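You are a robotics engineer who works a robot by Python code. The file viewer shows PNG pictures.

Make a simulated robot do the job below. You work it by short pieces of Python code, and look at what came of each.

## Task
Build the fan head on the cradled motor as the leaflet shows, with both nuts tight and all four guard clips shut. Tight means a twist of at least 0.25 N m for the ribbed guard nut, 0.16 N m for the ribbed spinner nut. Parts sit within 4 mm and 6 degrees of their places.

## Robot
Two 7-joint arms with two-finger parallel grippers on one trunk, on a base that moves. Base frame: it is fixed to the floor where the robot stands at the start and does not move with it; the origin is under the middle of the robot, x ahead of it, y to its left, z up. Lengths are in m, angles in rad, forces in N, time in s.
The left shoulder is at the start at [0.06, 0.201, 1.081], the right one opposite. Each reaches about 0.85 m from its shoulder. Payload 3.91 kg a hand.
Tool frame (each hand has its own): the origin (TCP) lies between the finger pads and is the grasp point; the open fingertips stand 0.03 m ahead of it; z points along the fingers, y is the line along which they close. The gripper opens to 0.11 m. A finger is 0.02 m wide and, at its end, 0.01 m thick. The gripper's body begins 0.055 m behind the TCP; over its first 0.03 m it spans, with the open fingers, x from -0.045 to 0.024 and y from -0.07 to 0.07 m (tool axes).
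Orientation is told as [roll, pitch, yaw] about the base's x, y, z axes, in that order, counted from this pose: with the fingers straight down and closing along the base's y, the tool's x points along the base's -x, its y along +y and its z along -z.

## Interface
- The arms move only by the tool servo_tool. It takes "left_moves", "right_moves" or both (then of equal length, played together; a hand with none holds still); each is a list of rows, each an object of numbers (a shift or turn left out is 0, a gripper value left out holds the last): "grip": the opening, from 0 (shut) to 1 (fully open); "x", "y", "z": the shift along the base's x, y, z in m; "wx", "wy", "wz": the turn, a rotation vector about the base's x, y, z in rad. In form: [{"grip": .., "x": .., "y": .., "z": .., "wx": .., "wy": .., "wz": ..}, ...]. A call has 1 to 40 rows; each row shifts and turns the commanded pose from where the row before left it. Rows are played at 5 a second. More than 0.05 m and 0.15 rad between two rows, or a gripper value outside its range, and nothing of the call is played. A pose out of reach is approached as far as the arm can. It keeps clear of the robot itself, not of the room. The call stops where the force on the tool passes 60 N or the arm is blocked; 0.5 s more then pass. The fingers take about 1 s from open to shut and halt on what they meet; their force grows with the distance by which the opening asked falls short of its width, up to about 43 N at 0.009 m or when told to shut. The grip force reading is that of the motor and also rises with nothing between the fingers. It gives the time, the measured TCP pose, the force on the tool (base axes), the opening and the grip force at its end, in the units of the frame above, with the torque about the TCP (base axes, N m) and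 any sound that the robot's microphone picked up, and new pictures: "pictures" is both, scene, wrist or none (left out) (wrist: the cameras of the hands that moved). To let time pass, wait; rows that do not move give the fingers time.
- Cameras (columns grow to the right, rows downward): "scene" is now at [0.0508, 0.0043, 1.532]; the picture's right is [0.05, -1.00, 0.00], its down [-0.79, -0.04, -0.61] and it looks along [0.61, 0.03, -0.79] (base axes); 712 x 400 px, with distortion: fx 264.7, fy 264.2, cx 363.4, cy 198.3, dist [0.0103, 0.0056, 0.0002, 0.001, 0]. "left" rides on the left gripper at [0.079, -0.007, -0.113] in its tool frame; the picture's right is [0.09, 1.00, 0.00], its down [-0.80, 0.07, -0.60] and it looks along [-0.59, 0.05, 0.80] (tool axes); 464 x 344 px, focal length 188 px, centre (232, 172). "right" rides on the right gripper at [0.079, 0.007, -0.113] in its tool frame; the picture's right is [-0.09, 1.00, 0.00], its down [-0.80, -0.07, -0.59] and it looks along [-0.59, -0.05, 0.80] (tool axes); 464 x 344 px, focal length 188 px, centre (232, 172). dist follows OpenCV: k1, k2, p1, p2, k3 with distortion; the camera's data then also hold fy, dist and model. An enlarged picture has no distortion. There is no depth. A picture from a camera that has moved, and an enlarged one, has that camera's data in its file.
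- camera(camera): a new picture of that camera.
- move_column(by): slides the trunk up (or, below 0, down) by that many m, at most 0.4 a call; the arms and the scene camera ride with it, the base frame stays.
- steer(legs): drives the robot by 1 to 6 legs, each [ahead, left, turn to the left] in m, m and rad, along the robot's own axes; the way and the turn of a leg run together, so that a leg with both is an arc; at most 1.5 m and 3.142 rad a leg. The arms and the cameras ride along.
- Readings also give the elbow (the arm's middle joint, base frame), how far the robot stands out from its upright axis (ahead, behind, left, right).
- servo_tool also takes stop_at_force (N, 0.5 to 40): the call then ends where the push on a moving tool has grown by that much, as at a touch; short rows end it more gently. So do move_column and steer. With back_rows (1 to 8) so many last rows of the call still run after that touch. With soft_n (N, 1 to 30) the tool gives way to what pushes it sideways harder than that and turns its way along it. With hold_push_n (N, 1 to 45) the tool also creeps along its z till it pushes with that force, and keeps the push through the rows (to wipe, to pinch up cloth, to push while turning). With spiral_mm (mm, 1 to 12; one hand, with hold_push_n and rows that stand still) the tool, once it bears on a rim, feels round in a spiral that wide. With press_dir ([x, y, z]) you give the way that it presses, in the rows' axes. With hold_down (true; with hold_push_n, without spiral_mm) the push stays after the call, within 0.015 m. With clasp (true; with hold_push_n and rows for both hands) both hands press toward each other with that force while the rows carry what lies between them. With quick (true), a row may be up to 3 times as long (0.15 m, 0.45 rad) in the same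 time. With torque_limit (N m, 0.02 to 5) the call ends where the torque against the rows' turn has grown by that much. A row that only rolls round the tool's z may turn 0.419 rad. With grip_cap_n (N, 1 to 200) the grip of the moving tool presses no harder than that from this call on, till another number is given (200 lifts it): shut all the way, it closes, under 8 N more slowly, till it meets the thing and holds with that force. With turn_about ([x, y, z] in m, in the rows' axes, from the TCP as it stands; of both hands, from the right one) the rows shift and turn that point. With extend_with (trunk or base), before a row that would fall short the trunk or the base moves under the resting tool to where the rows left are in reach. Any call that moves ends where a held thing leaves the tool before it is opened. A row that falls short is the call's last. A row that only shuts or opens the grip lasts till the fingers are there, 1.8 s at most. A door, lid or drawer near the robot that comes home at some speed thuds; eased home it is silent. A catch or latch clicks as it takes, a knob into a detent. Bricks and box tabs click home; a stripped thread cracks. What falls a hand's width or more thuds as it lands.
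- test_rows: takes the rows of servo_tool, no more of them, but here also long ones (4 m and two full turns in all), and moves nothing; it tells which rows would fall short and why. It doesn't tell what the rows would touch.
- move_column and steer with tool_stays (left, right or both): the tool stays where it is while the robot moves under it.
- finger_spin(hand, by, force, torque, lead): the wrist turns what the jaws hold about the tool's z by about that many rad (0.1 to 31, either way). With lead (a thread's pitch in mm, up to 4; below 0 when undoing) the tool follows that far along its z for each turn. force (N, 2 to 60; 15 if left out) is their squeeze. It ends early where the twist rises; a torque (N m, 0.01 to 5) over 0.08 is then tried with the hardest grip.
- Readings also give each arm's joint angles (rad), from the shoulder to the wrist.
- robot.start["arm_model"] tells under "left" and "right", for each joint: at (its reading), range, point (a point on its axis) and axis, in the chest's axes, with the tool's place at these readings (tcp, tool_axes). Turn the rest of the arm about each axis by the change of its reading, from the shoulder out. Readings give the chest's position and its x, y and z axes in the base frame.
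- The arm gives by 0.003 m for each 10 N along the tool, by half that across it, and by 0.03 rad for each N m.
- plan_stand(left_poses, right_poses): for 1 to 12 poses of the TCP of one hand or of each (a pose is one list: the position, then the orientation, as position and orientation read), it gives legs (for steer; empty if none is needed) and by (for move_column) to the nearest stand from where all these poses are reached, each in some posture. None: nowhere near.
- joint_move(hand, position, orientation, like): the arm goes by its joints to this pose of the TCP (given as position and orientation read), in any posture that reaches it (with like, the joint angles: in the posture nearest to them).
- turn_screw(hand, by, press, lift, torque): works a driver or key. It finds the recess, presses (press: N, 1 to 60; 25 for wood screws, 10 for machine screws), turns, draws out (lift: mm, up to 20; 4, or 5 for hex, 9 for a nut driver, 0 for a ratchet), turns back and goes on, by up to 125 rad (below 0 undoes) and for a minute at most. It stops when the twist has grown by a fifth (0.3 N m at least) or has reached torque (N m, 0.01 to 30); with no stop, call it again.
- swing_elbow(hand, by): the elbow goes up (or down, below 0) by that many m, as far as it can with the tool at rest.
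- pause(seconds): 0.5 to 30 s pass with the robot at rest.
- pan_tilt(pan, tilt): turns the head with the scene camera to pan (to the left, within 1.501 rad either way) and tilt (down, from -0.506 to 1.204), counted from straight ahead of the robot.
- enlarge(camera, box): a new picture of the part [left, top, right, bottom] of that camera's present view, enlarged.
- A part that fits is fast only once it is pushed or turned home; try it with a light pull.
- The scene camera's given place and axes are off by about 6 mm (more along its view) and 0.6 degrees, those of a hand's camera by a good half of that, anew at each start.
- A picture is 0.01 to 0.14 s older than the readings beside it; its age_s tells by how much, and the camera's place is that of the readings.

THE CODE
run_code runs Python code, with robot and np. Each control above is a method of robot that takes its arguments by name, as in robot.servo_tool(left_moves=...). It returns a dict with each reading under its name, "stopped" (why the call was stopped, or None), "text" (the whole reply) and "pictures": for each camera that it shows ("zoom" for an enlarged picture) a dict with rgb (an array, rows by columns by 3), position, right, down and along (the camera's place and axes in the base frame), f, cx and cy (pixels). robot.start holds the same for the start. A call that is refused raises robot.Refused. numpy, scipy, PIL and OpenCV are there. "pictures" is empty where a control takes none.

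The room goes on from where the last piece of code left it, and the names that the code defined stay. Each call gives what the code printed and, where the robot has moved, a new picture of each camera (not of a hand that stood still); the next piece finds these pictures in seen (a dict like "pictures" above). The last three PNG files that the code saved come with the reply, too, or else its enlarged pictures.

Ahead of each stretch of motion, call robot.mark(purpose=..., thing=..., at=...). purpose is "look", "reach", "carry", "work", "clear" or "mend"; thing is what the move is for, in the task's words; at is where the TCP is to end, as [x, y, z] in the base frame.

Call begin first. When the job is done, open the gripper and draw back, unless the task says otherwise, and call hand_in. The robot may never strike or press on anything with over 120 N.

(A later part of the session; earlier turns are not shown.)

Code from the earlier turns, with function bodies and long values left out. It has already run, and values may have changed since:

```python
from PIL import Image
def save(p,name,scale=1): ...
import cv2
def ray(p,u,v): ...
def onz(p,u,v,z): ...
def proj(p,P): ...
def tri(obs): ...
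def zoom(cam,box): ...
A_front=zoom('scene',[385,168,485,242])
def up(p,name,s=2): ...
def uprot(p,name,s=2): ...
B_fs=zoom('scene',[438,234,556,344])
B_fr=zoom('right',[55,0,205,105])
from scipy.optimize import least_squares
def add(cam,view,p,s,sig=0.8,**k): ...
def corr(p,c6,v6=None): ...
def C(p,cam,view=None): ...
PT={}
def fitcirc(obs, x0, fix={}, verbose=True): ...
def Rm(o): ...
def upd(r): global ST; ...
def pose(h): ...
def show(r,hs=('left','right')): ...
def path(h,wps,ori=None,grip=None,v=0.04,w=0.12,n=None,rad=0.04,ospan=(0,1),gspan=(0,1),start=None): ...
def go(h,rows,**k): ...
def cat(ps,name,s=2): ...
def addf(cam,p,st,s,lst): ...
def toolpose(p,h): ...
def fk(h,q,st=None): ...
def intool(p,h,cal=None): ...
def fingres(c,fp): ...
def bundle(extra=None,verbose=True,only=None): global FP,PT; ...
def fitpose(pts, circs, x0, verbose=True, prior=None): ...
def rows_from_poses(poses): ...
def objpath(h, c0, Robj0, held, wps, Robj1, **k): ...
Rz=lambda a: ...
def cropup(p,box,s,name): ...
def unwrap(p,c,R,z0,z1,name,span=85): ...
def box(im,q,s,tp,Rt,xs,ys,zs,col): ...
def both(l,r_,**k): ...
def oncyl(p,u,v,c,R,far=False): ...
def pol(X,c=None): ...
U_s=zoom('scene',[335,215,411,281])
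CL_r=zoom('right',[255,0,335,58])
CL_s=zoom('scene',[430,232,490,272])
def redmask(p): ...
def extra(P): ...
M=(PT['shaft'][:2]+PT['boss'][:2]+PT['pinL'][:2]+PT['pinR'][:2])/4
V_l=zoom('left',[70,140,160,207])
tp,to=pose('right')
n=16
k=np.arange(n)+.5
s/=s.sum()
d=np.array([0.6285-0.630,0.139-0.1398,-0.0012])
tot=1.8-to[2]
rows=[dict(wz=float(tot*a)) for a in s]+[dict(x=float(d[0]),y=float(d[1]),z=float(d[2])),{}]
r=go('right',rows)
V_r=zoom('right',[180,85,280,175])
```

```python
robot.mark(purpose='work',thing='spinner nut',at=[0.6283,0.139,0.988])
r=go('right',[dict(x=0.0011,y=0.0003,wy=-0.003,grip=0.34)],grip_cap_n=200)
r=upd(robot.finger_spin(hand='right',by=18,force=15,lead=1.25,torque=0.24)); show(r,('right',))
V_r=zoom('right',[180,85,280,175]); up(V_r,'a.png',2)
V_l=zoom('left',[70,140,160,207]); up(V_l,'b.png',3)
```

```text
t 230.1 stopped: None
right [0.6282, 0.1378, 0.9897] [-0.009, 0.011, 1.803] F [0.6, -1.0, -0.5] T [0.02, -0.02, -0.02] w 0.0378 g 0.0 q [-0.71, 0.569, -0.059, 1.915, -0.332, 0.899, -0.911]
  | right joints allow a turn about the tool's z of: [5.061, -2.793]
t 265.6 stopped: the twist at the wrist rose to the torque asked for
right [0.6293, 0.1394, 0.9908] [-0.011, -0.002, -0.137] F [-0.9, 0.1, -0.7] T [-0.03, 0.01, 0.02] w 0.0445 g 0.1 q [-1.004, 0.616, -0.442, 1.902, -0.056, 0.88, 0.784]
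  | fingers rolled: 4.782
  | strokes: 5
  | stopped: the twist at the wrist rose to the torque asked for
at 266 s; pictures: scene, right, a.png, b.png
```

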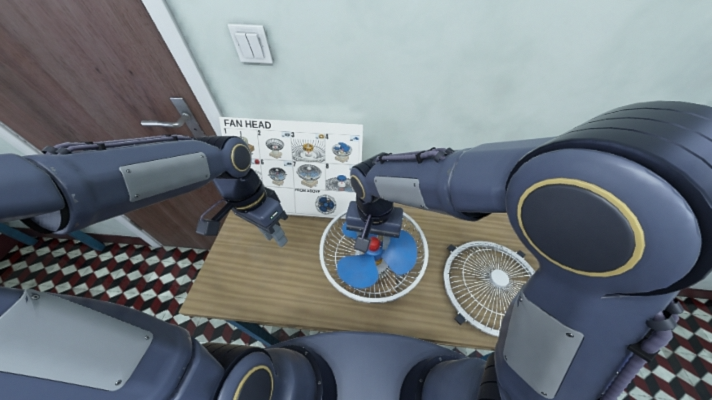

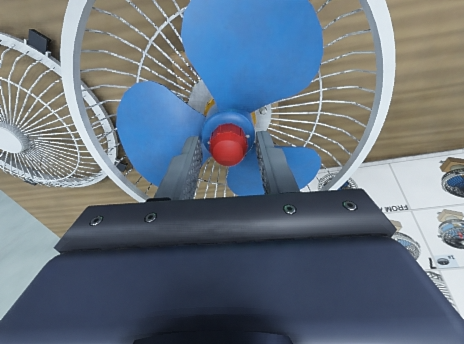

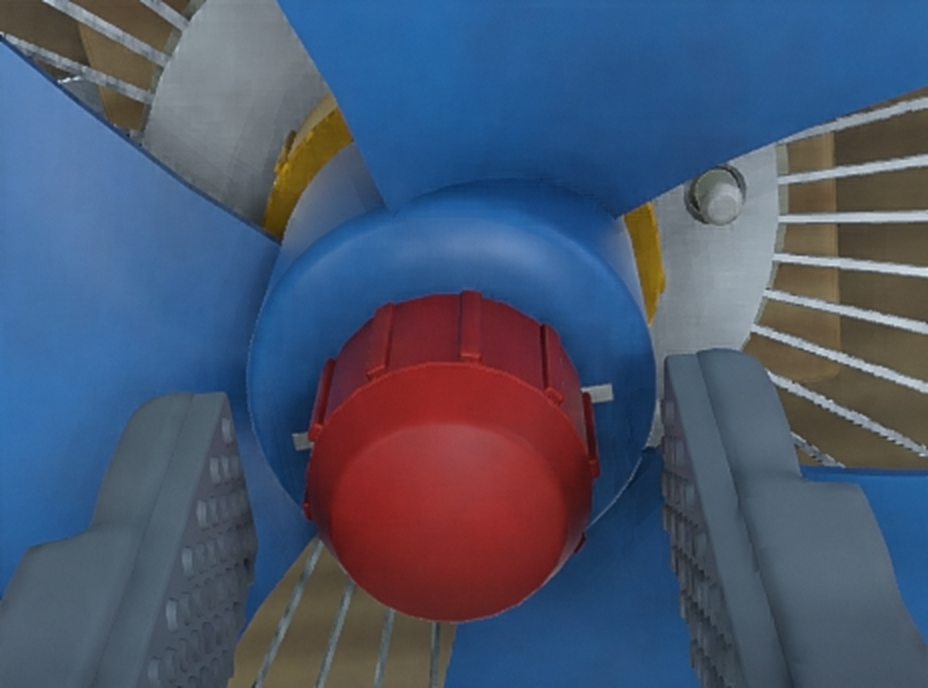

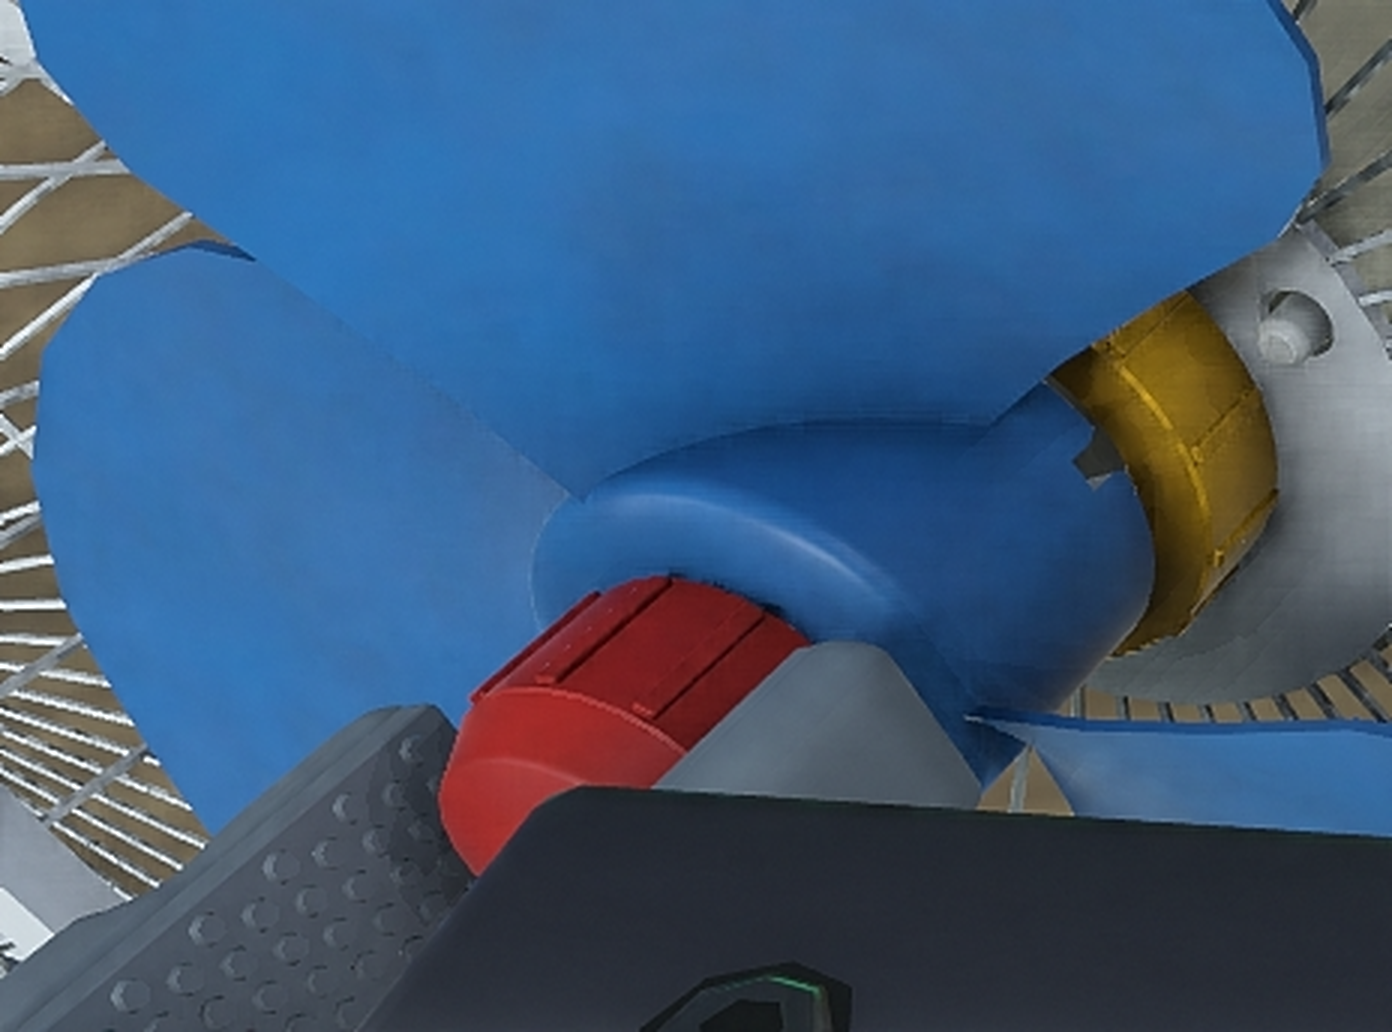

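```python
W_s=zoom('scene',[355,230,395,262]); up(W_s,'a.png',2)
def shiftcal(p,cam,refs,s):
    # shift the camera so that known points fall on their pixels
    q=C(p,cam)
    def res(x):
        qq=corr(q,np.r_[x,0,0,0]); return np.r_[(proj(qq,[a for a,b in refs])-np.array([b for a,b in refs])/s).ravel(),x/0.001*0.3]
    x=least_squares(res,np.zeros(3),x_scale=.001).x; return corr(q,np.r_[x,0,0,0])
vl=shiftcal(V_l,'left',[(PT['pinL'],(1279,343))],3)
dm=(PT['sL']-PT['sR']); dm/=np.linalg.norm(dm)
vr=shiftcal(V_r,'right',[(PT['pinL'],(720,204)),(PT['sL']+0.002*dm,(611,392)),(PT['sR']-0.002*dm,(294,441))],2)
Mc=np.r_[M,PT['sL'][2]]
print('left bottom',[pol(oncyl(vl,u/3,v/3,Mc,0.01485),Mc) for u,v in [(660,576),(730,592),(805,636)]])
print('left shoulder',[pol(oncyl(vl,u/3,v/3,Mc,0.01485),Mc) for u,v in [(510,688),(600,704),(680,747)]])
print('right bottom',[pol(oncyl(vr,u/2,v/2,Mc,0.01485),Mc) for u,v in [(430,295),(510,306)]])
print('right shoulder',[pol(oncyl(vr,u/2,v/2,Mc,0.01485),Mc) for u,v in [(440,363),(360,383),(530,388)]])
fitcirc([(vl,3,[(660,576),(730,592),(805,636)]),(vr,2,[(430,295),(510,306),(360,327)])],[0.628,0.139,0.954,0.01485],{3:0.01485}); print(Mc)
```

```text
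left bottom ['R 0.0149 ang 161.6 dz 0.0011', 'R 0.0149 ang 133.6 dz 0.0010', 'R 0.0149 ang 103.4 dz 0.0008']
left shoulder ['R 0.0149 ang 171.0 dz 0.0184', 'R 0.0149 ang 134.9 dz 0.0185', 'R 0.0149 ang 105.1 dz 0.0182']
right bottom ['R 0.0148 ang 175.6 dz 0.0010', 'R 0.0148 ang 141.5 dz 0.0008']
right shoulder ['R 0.0149 ang 169.4 dz 0.0181', 'R 0.0148 ang 202.8 dz 0.0169', 'R 0.0149 ang 133.3 dz 0.0184']
[0.6284 0.1388 0.9544 0.0149] rms mm 0.08
[0.6283 0.1387 0.9535]
at 266 s; pictures: a.png
```

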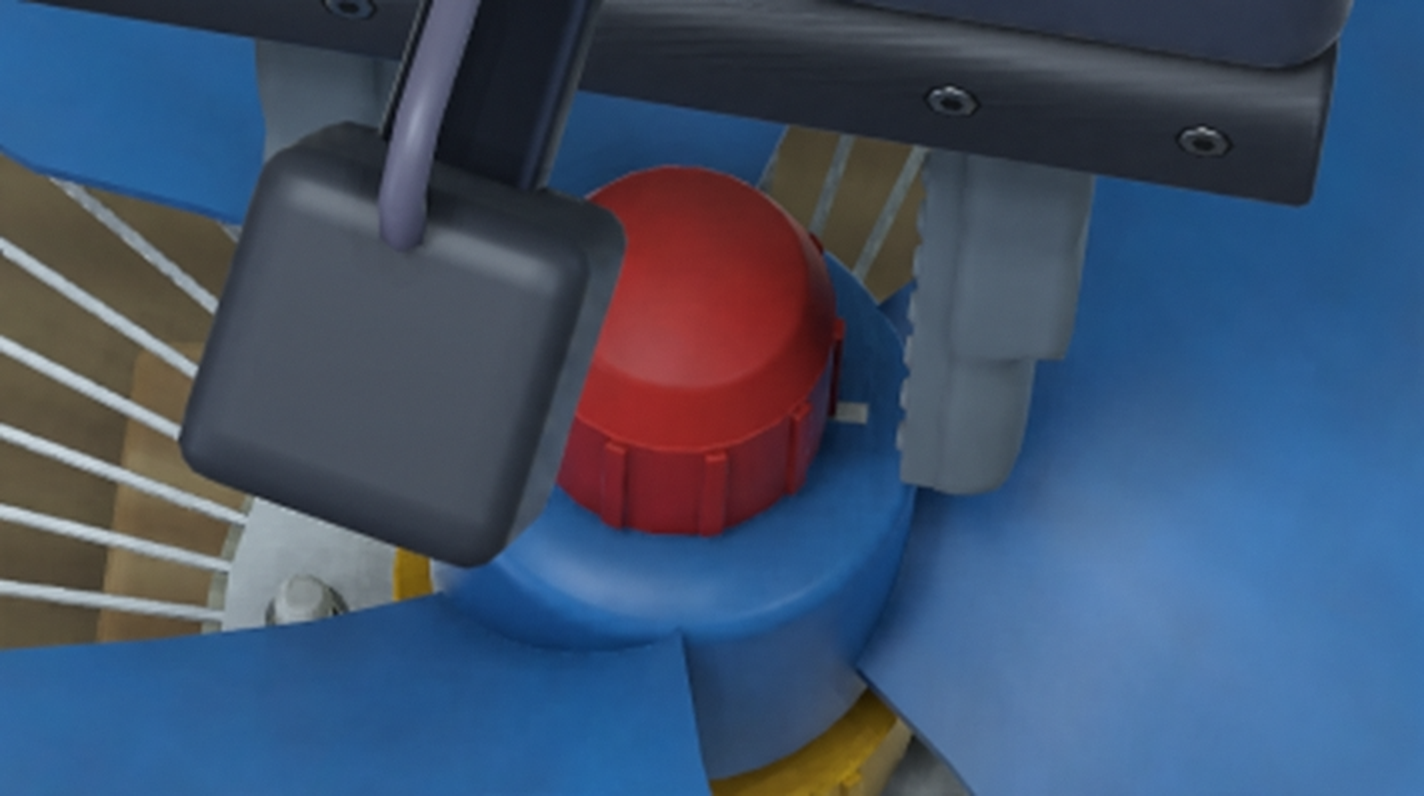

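```python
LF=zoom('scene',[296,184,356,220]); lf=C(LF,'scene')
BR=np.array([0.7955,0.1856,0.8092]); TR=np.array([0.9514,0.1802,1.0641]); ev=(TR-BR)/np.linalg.norm(TR-BR)
eh=np.array([np.cos(np.radians(87.3)),np.sin(np.radians(87.3)),0]); eh-=ev*(eh@ev); eh/=np.linalg.norm(eh)
a,b=np.meshgrid(np.linspace(0.17,0.04,800),np.linspace(0.12,-0.01,800)); P=BR+a.ravel()[:,None]*eh+b.ravel()[:,None]*ev
uv=proj(lf,P).reshape(800,800,2).astype(np.float32); Image.fromarray(cv2.remap(LF['rgb'],uv[...,0],uv[...,1],cv2.INTER_CUBIC)).save('a.png')
FH=PT['fh']; print(FH)
fs=C(B_fs,'scene','S1');fr=C(B_fr,'right','R1');fa=C(A_front,'scene','S0')
for p,s,u,v in [(fa,2,705,338),(fa,2,703,360),(fs,2,664,320),(fs,2,720,385),(fr,3,752,340)]: print(pol(oncyl(p,u/s,v/s,FH,0.0222),FH))
for k in ('FLa','FLb','FRa','FRb'): print(k,pol(PT[k],FH))
print('rim');fitcirc([(fs,2,[(337,300),(600,52),(1064,500),(810,743)]),(fr,3,[(1298,400),(870,917),(47,0),(230,510)]),(fa,2,[(257,345),(620,64),(1100,435),(730,725)])],[0.602,-0.191,0.815,0.125])
print('rim outer bottom',pol(oncyl(fa,730/2,745/2,FH,0.1295),FH),'top',pol(oncyl(fa,730/2,726/2,FH,0.1295),FH))
cs=C(CL_s,'scene'); print('inner top/bottom',pol(oncyl(cs,1120/2,258/2,FH,0.117,True),FH),pol(oncyl(cs,1110/2,298/2,FH,0.117,True),FH))
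cr=C(CL_r,'right')
for n,a,b in [('outer far',(345,648),(541,239)),('outer left',(775,735),(456,317)),('inner far',(482,80),(637,323)),('inner left',(942,190),(562,398)),('lug left',(972,315),(527,385)),('lug far',(415,183),(630,292))]:
    X,e=tri([(cr,a[0]/3,a[1]/3),(cs,b[0]/2,b[1]/2)]); print(n,pol(X,FH),e)
```

```text
[ 0.6042 -0.1903  0.8596]
R 0.0222 ang 175.5 dz -0.0007
R 0.0222 ang 179.5 dz -0.0113
R 0.0222 ang 87.4 dz -0.0089
R 0.0222 ang 161.5 dz -0.0110
R 0.0222 ang 70.6 dz -0.0131
FLa R 0.1502 ang 38.4 dz -0.0481
FLb R 0.1499 ang 46.0 dz -0.0482
FRa R 0.1505 ang 316.3 dz -0.0481
FRb R 0.1504 ang 309.0 dz -0.0481
rim
[ 0.6052 -0.1901  0.8149  0.1295] rms mm 0.37
rim outer bottom R 0.1295 ang 181.9 dz -0.0529 top R 0.1295 ang 180.9 dz -0.0422
inner top/bottom R 0.1170 ang 4.2 dz -0.0439 R 0.1170 ang 2.8 dz -0.0568
outer far R 0.1508 ang 38.7 dz -0.0474 [0.0005, 0.0005]
outer left R 0.1506 ang 46.2 dz -0.0481 [0.0004, 0.0004]
inner far R 0.1325 ang 38.1 dz -0.0477 [0.0002, 0.0002]
inner left R 0.1320 ang 46.3 dz -0.0469 [0.0007, 0.0007]
lug left R 0.1362 ang 47.4 dz -0.0460 [0.0002, 0.0002]
lug far R 0.1363 ang 37.3 dz -0.0456 [0.0002, 0.0002]
at 266 s; pictures: a.png
```

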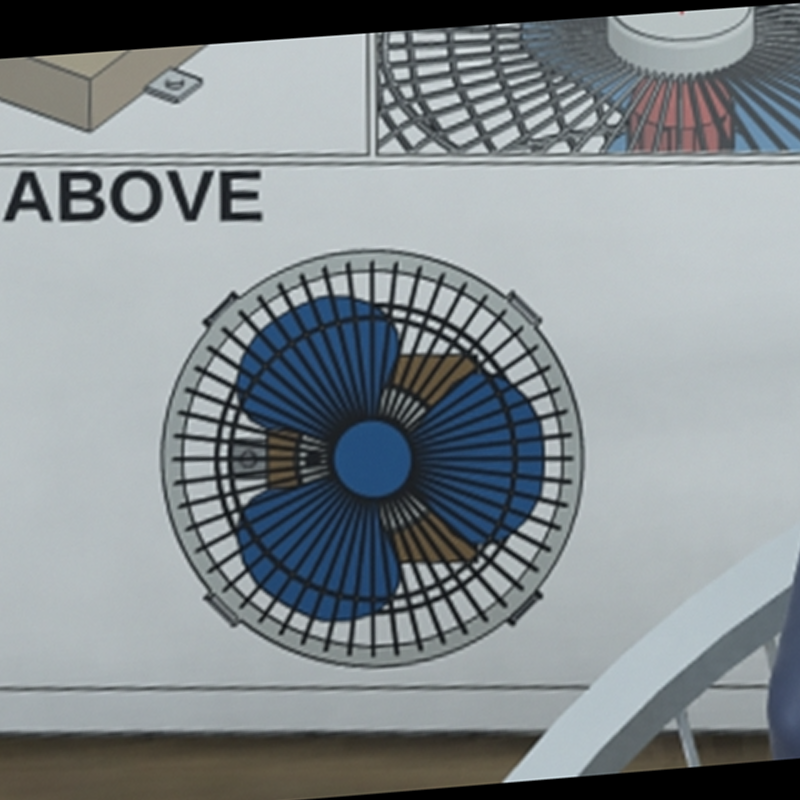

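```python
tp,to=pose('right')
robot.mark(purpose='reach',thing='front guard',at=[FH[0],FH[1],0.912])
rows=path('right',[[tp[0],tp[1],1.04],[FH[0],FH[1],1.02],[FH[0],FH[1],0.912]],ori=[0,0,-0.05],grip=0.58,v=0.04,rad=0.035,ospan=(0.1,0.85),gspan=(0.1,0.7))
t=robot.test_rows(right_moves=rows)['text']; print(len(rows),t)
if 'every row' in t: r=go('right',rows+[{}])
X_r=zoom('right',[180,90,280,165]); up(X_r,'a.png',2)
```

```text
15 every row is in reach
t 269.6 stopped: None
right [0.6028, -0.1885, 0.9132] [0.002, 0.001, -0.047] F [-0.3, -0.4, 0.7] T [-0.02, 0.0, 0.01] w 0.0637 g 0.0 q [-0.278, 0.387, -0.759, 2.176, -0.108, 0.532, -0.291]
  | right joints allow a turn about the tool's z of: [4.363, -3.142]
at 270 s; pictures: scene, right, a.png
```

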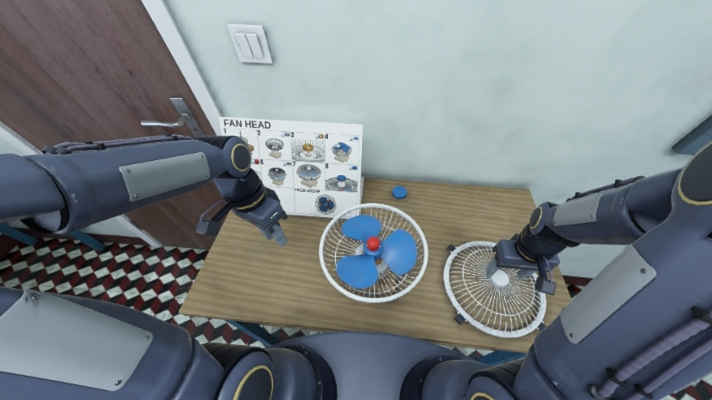

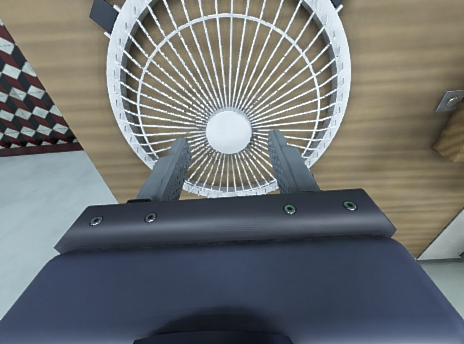

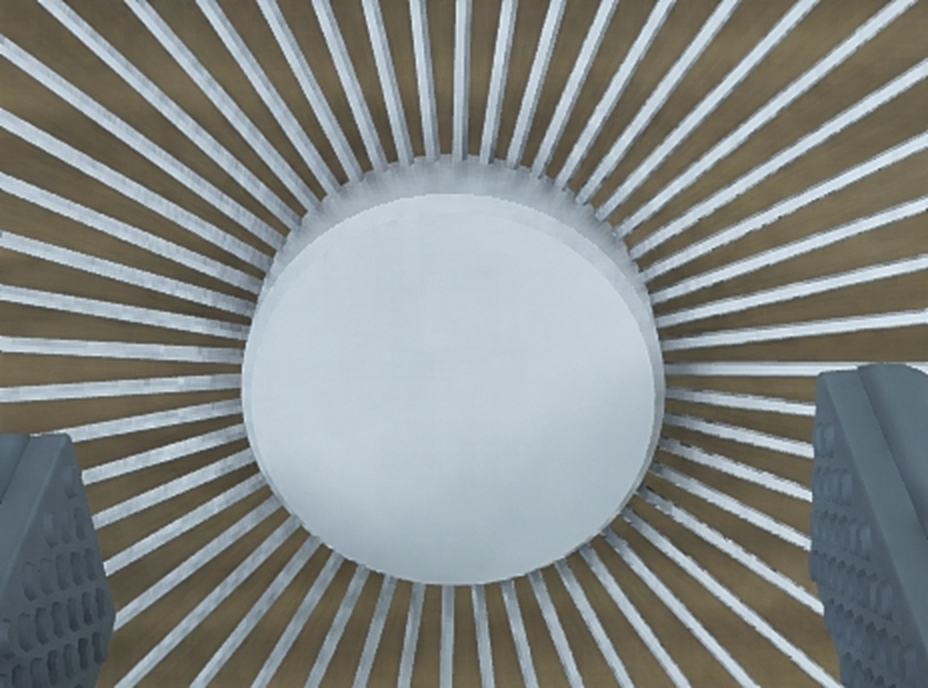

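```python
q=intool(X_r,'right'); tp,to=pose('right'); tp2,to2=toolpose(X_r,'right'); zt=(tp[2]+tp2[2])/2-FH[2]
y=fitcirc([(q,2,[(251,395),(655,395),(450,584),(450,208),(300,520),(610,515)])],[0,0,zt,0.021],{2:zt})
d=Rm(to)@np.array([y[0],y[1],zt-0.0217]); print(d)
robot.mark(purpose='reach',thing='front guard',at=(tp+d).tolist())
r=go('right',path('right',[tp+d],v=0.006),stop_at_force=3)
if r['stopped'] is None: r=go('right',[dict(grip=0.47),dict(grip=0.0),{}])
X_r=zoom('right',[180,110,280,185]); up(X_r,'a.png',2)
```

```text
[-0.0023 -0.0004  0.054   0.021 ] rms mm 0.11
[ 0.0023 -0.0004 -0.0323]
t 271.6 stopped: None
right [0.608, -0.191, 0.8797] [0.002, 0.001, -0.047] F [0.4, 1.2, -0.2] T [0.0, 0.03, -0.01] w 0.0637 g 0.2 q [-0.161, 0.489, -0.675, 2.171, -0.044, 0.426, -0.349]
  | right joints allow a turn about the tool's z of: [4.538, -3.316]
t 273.3 stopped: None
right [0.6063, -0.191, 0.8814] [0.003, -0.001, -0.047] F [-0.5, 0.0, 0.3] T [-0.01, -0.03, -0.02] w 0.0433 g 42.6 q [-0.157, 0.487, -0.674, 2.173, -0.044, 0.422, -0.353]
  | right joints allow a turn about the tool's z of: [4.538, -3.316]
at 273 s; pictures: scene, right, a.png
```

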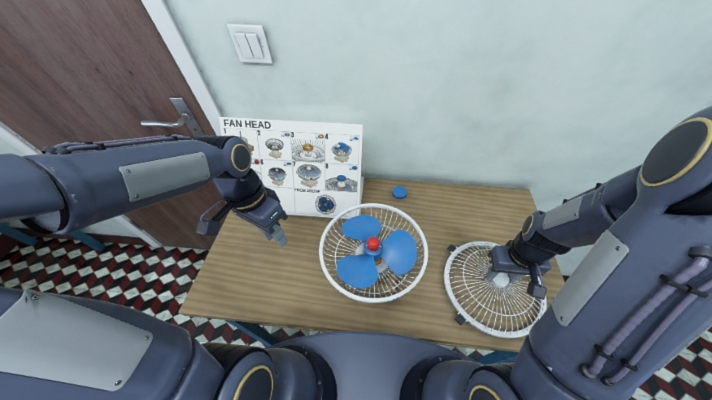

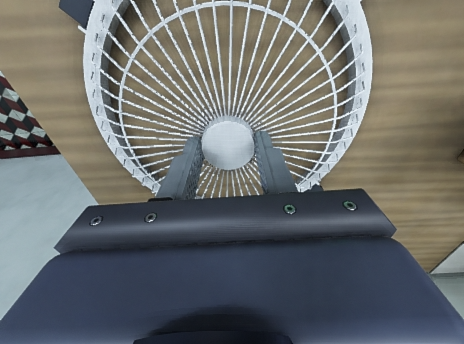

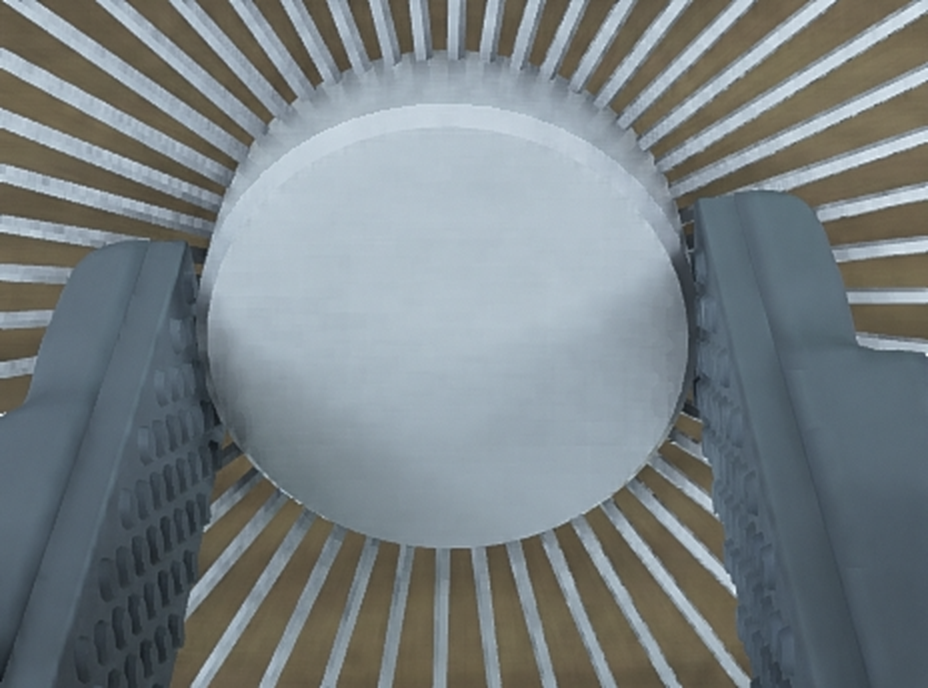

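```python
q=intool(X_r,'right'); tp,to=pose('right'); zt=tp[2]-FH[2]
y=fitcirc([(q,2,[(208,335),(688,335),(450,127),(445,548),(280,490),(630,482)])],[0,0,zt,0.021],{3:0.021}); print(zt)
F_in=np.array([y[0],y[1],(zt+y[2])/2]); tgt=np.r_[M,1.016]-Rm([0,0,to[2]])@F_in; print(tgt)
robot.mark(purpose='carry',thing='front guard',at=tgt.tolist())
rows=path('right',[[tp[0],tp[1],1.085],[tgt[0],tgt[1]-0.015,1.085],[tgt[0],tgt[1],1.072]],ori=[0,0,to[2]],v=0.032,rad=0.06)
rows+=path('right',[tgt],v=0.015,start=(np.array([tgt[0],tgt[1],1.072]),np.array([0,0,to[2]])))
t=robot.test_rows(right_moves=rows)['text']; print(len(rows),t)
if 'every row' in t: r=go('right',rows+[{}])
Y_s=zoom('scene',[308,183,440,305]); up(Y_s,'a.png',2)
Y_l=zoom('left',[0,80,200,228]); up(Y_l,'b.png',3)
Y_r=zoom('right',[60,0,400,252]); up(Y_r,'c.png',3)
```

```text
[0.001  0.0001 0.0213 0.021 ] rms mm 0.14
0.021817934267785
[0.6293 0.1386 1.0375]
24 every row is in reach
t 278.4 stopped: None
right [0.6301, 0.1405, 1.0368] [0.002, -0.001, -0.047] F [-0.6, -0.1, -1.3] T [-0.02, 0.0, 0.04] w 0.0433 g 43.4 q [-0.993, 0.524, -0.393, 1.841, -0.103, 1.019, 0.737]
  | right joints allow a turn about the tool's z of: [3.316, -4.538]
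at 278 s; pictures: scene, right, a.png, b.png, c.png
```

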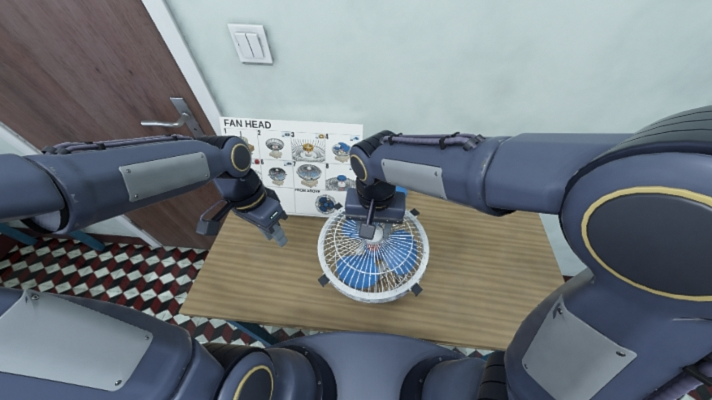

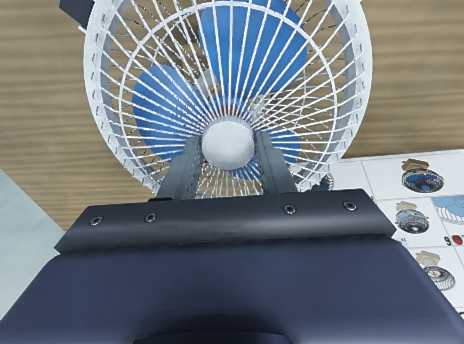

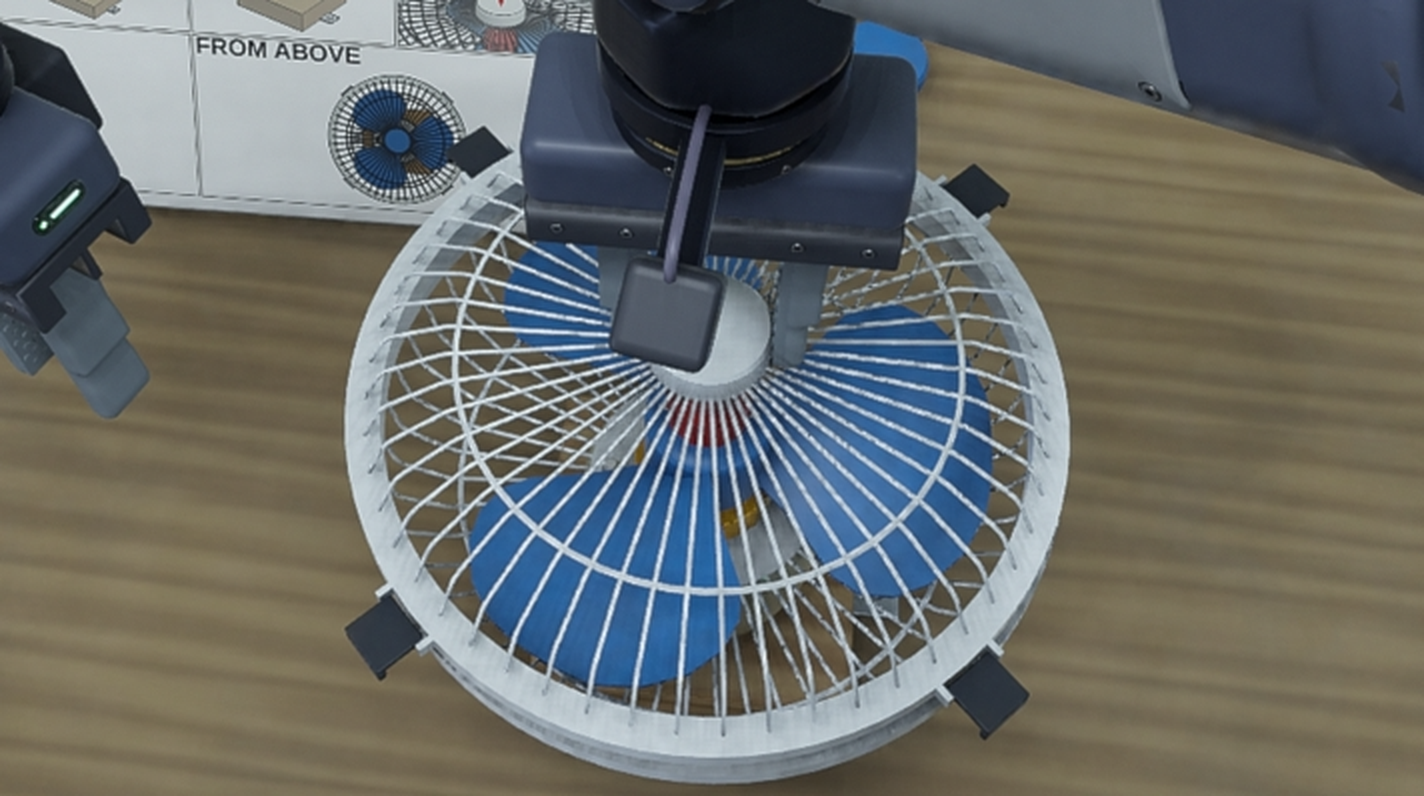

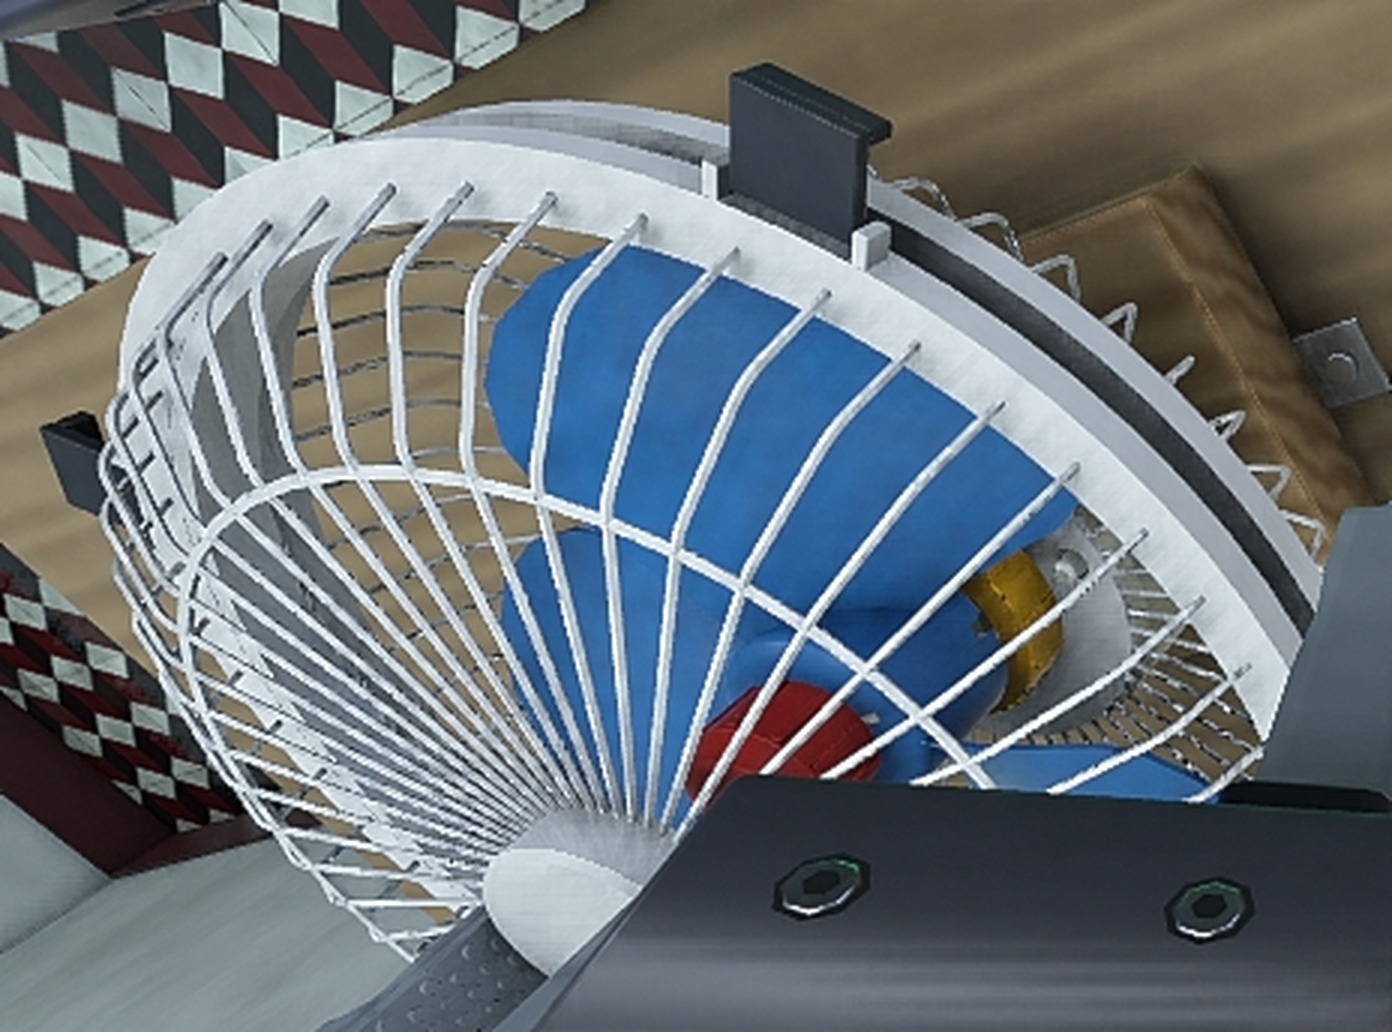

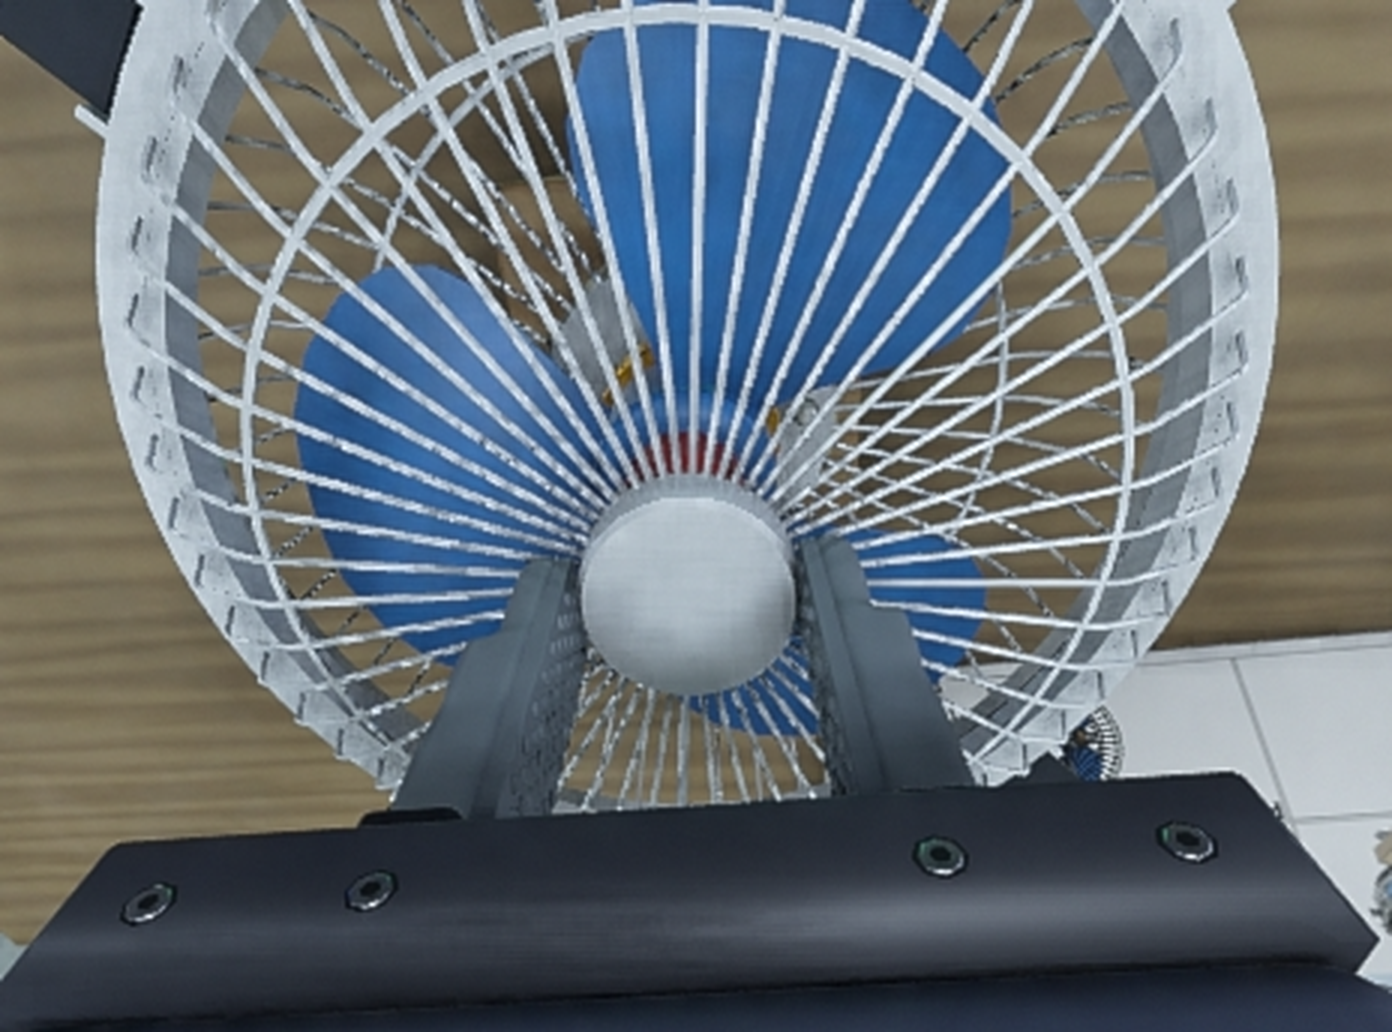

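```python
from scipy.ndimage import map_coordinates
def edges(p,c,z,R,angs,w=0.004,sign=-1,thr=12):
    g=p['rgb'].astype(float).mean(2); out=[]
    for a in np.radians(angs):
        rs=R+np.linspace(-w,w,41); uv=proj(p,np.c_[c[0]+rs*np.cos(a),c[1]+rs*np.sin(a),np.full(41,z)])
        if uv.min()<2 or uv[:,0].max()>g.shape[1]-2 or uv[:,1].max()>g.shape[0]-2: continue
        v=map_coordinates(g,[uv[:,1]-.5,uv[:,0]-.5],order=1); d=sign*(v[4:]-v[:-4]); i=np.argmax(d)
        if d[i]>thr: out.append(tuple(uv[i+2]))
    return out
us=C(U_s,'scene','S11'); e=edges(us,M,0.951,0.1295,np.r_[30:130:3,232:325:3])
rear=fitcirc([(us,1,e)],[M[0],M[1],0.951,0.1295],{2:0.951}); print(len(e),rear[:2]-M)
ys=C(Y_s,'scene'); yl=shiftcal(Y_l,'left',[(PT['pinL'],(1064,571)),(PT['scrL'],(1341,364))],3); yr=C(Y_r,'right')
cF,RF=fitpose([],[(ys,2,.1295,0,[(345,430),(1070,430),(720,757),(405,250),(1010,255)]),(ys,2,.0878,.031,[(455,370),(963,375),(700,591)]),
 (yl,3,.0878,.031,[(400,473),(605,521),(740,587),(920,717),(185,620)]),(yl,3,.1295,0,[(470,140),(600,166),(1000,354),(1200,520),(125,340)]),
 (yr,3,.1295,0,[(96,250),(1279,230)]),(yr,3,.0878,.031,[(700,14),(247,420),(1128,430)])],[0.629,0.14,0.971,0,0,0],prior=lambda x:[x[5]*100])
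print('offset',cF[:2]-rear[:2],toolpose(Y_r,'right'))
print('rear rim from left',[pol(onz(yl,u/3,v/3,0.951),np.r_[rear[:2],0.951]) for u,v in [(560,113),(1000,291),(1200,463)]])
```

```text
[0.6285 0.1383 0.951  0.1302] rms mm 0.46
54 [ 0.0002 -0.0004]
centre [0.6286 0.1403 0.9702] euler deg [-0.1186  0.0397 -0.    ] axis [0.0007 0.0021 1.    ] rms 0.58
offset [0.0001 0.002 ] (array([0.6296, 0.1408, 1.0357]), array([ 0.0008,  0.0015, -0.0438]))
rear rim from left ['R 0.1292 ang 155.4 dz 0.0000', 'R 0.1268 ang 120.7 dz 0.0000', 'R 0.1271 ang 101.5 dz 0.0000']
at 278 s; pictures: none, as the robot has not moved
```

```python
robot.mark(purpose='carry',thing='front guard',at=[0.6296,0.1387,1.025])
rows=[dict(x=-0.0003,y=-0.0015,z=-0.0015),dict(z=-0.0015)]+[dict(z=-0.0012)]*12
r=go('right',rows,stop_at_force=6)
Y_s=zoom('scene',[308,183,440,305]); up(Y_s,'a.png',2)
Y_l=zoom('left',[0,80,200,228]); up(Y_l,'b.png',3)
```

```text
t 281.3 stopped: stopped in row 12 (right hand): the force on the tool changed by as much as was asked; the commanded pose now lies on the row's line, as far along as the tool got
right [0.6287, 0.1379, 1.0275] [0.002, -0.001, -0.047] F [0.1, 0.4, -0.6] T [-0.01, 0.11, 0.0] w 0.0433 g 42.5 q [-0.983, 0.534, -0.393, 1.864, -0.105, 0.984, 0.731]
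  | right joints allow a turn about the tool's z of: [3.316, -4.538]
  | stopped in row 12 (right hand): the force on the tool changed by as much as was asked; the commanded pose now lies on the row's line, as far along as the tool got
at 281 s; pictures: scene, right, a.png, b.png
```

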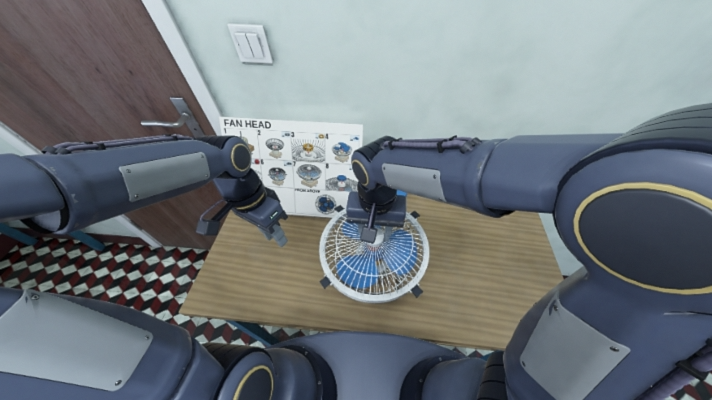

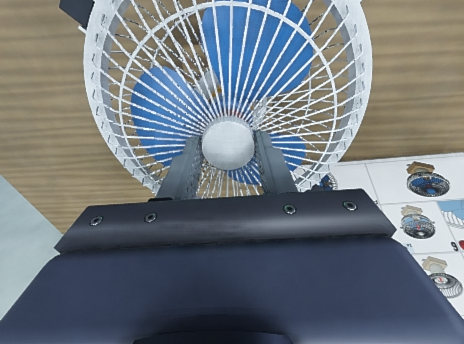

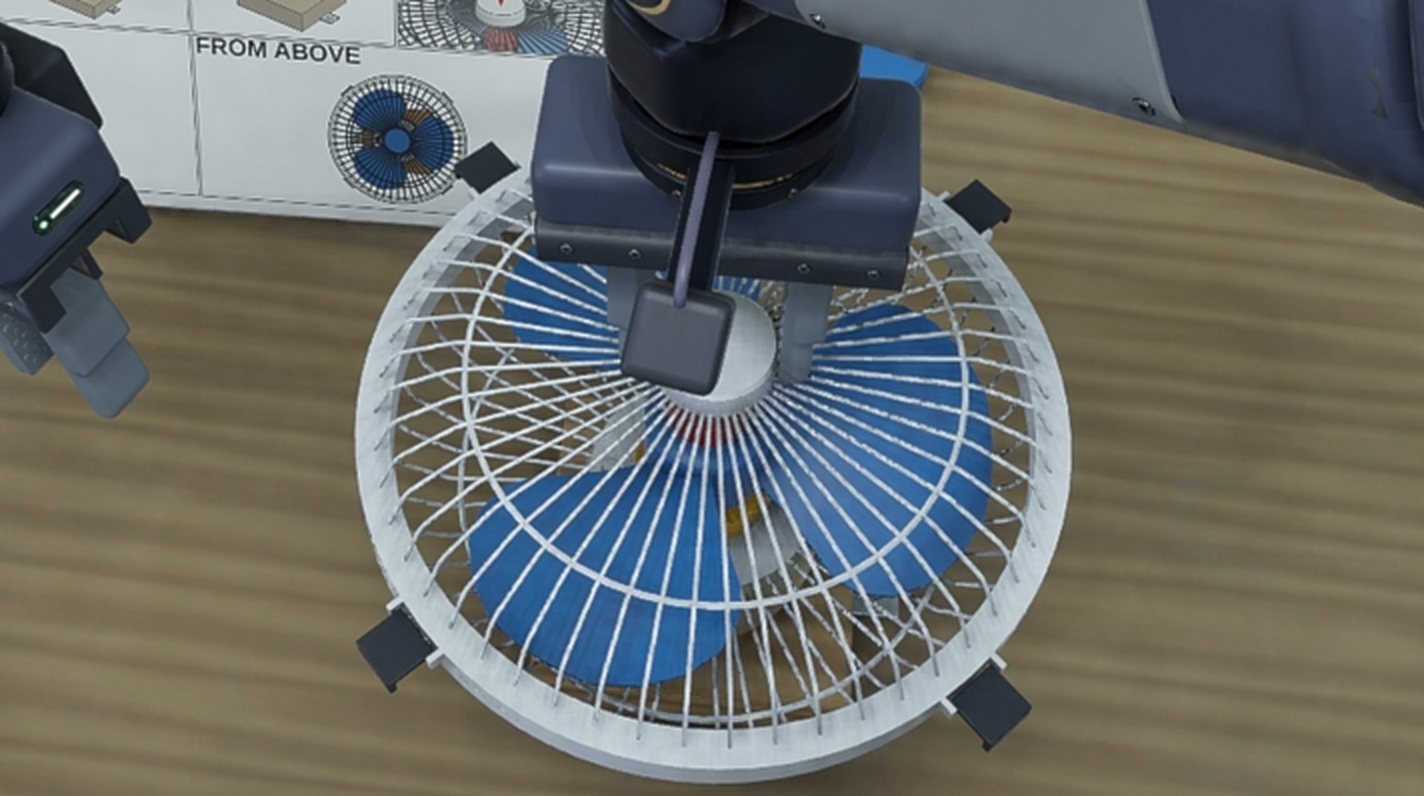

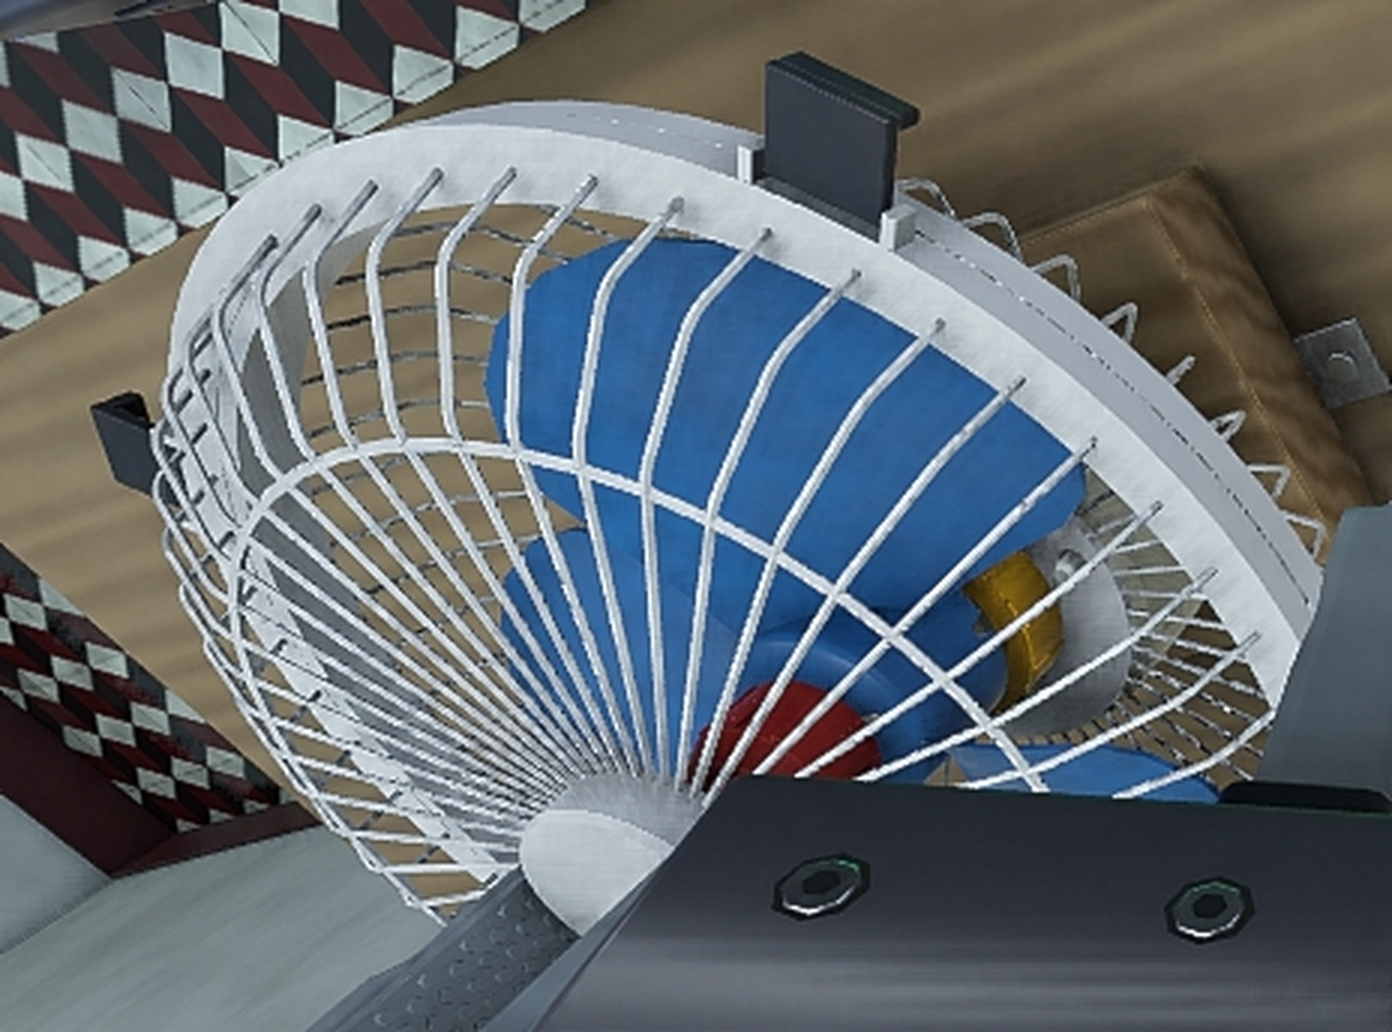

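```python
Z_l=zoom('left',[95,80,150,122]); up(Z_l,'a.png',2)
Z_s=zoom('scene',[312,266,346,296]); up(Z_s,'b.png',1)
ys=C(Y_s,'scene'); yl=shiftcal(Y_l,'left',[(PT['scrL'],(1341,364))],3); yr=C(seen['right'],'right')
cF,RF=fitpose([],[(ys,2,.1295,0,[(356,440),(1072,440),(720,768),(440,232),(1010,270)]),(ys,2,.0878,.031,[(466,385),(966,385),(710,605)]),
 (yl,3,.0878,.031,[(450,443),(645,491),(777,555),(945,683),(235,600)]),(yl,3,.1295,0,[(500,125),(650,153),(1000,316),(1200,490),(172,330)])],[0.629,0.139,0.96,0,0,0],prior=lambda x:[x[5]*100])
for n,uv in dict(NL=[(358,641),(392,682)],NR=[(1030,707),(990,743)],FL=[(455,166),(492,142)],FR=[(976,180),(1010,207)]).items():
    print(n,[pol(onz(ys,u/2,v/2,cF[2]-0.003),cF) for u,v in uv])
```

```text
centre [0.6285 0.1373 0.9592] euler deg [-0.1173 -0.04    0.    ] axis [-0.0007  0.002   1.    ] rms 0.36
NL ['R 0.1497 ang 128.7 dz -0.0030', 'R 0.1486 ang 135.9 dz -0.0030']
NR ['R 0.1495 ang 225.8 dz -0.0030', 'R 0.1493 ang 218.6 dz -0.0030']
FL ['R 0.1497 ang 45.9 dz -0.0030', 'R 0.1499 ang 38.7 dz -0.0030']
FR ['R 0.1494 ang 316.1 dz -0.0030', 'R 0.1502 ang 309.3 dz -0.0030']
at 281 s; pictures: a.png, b.png
```

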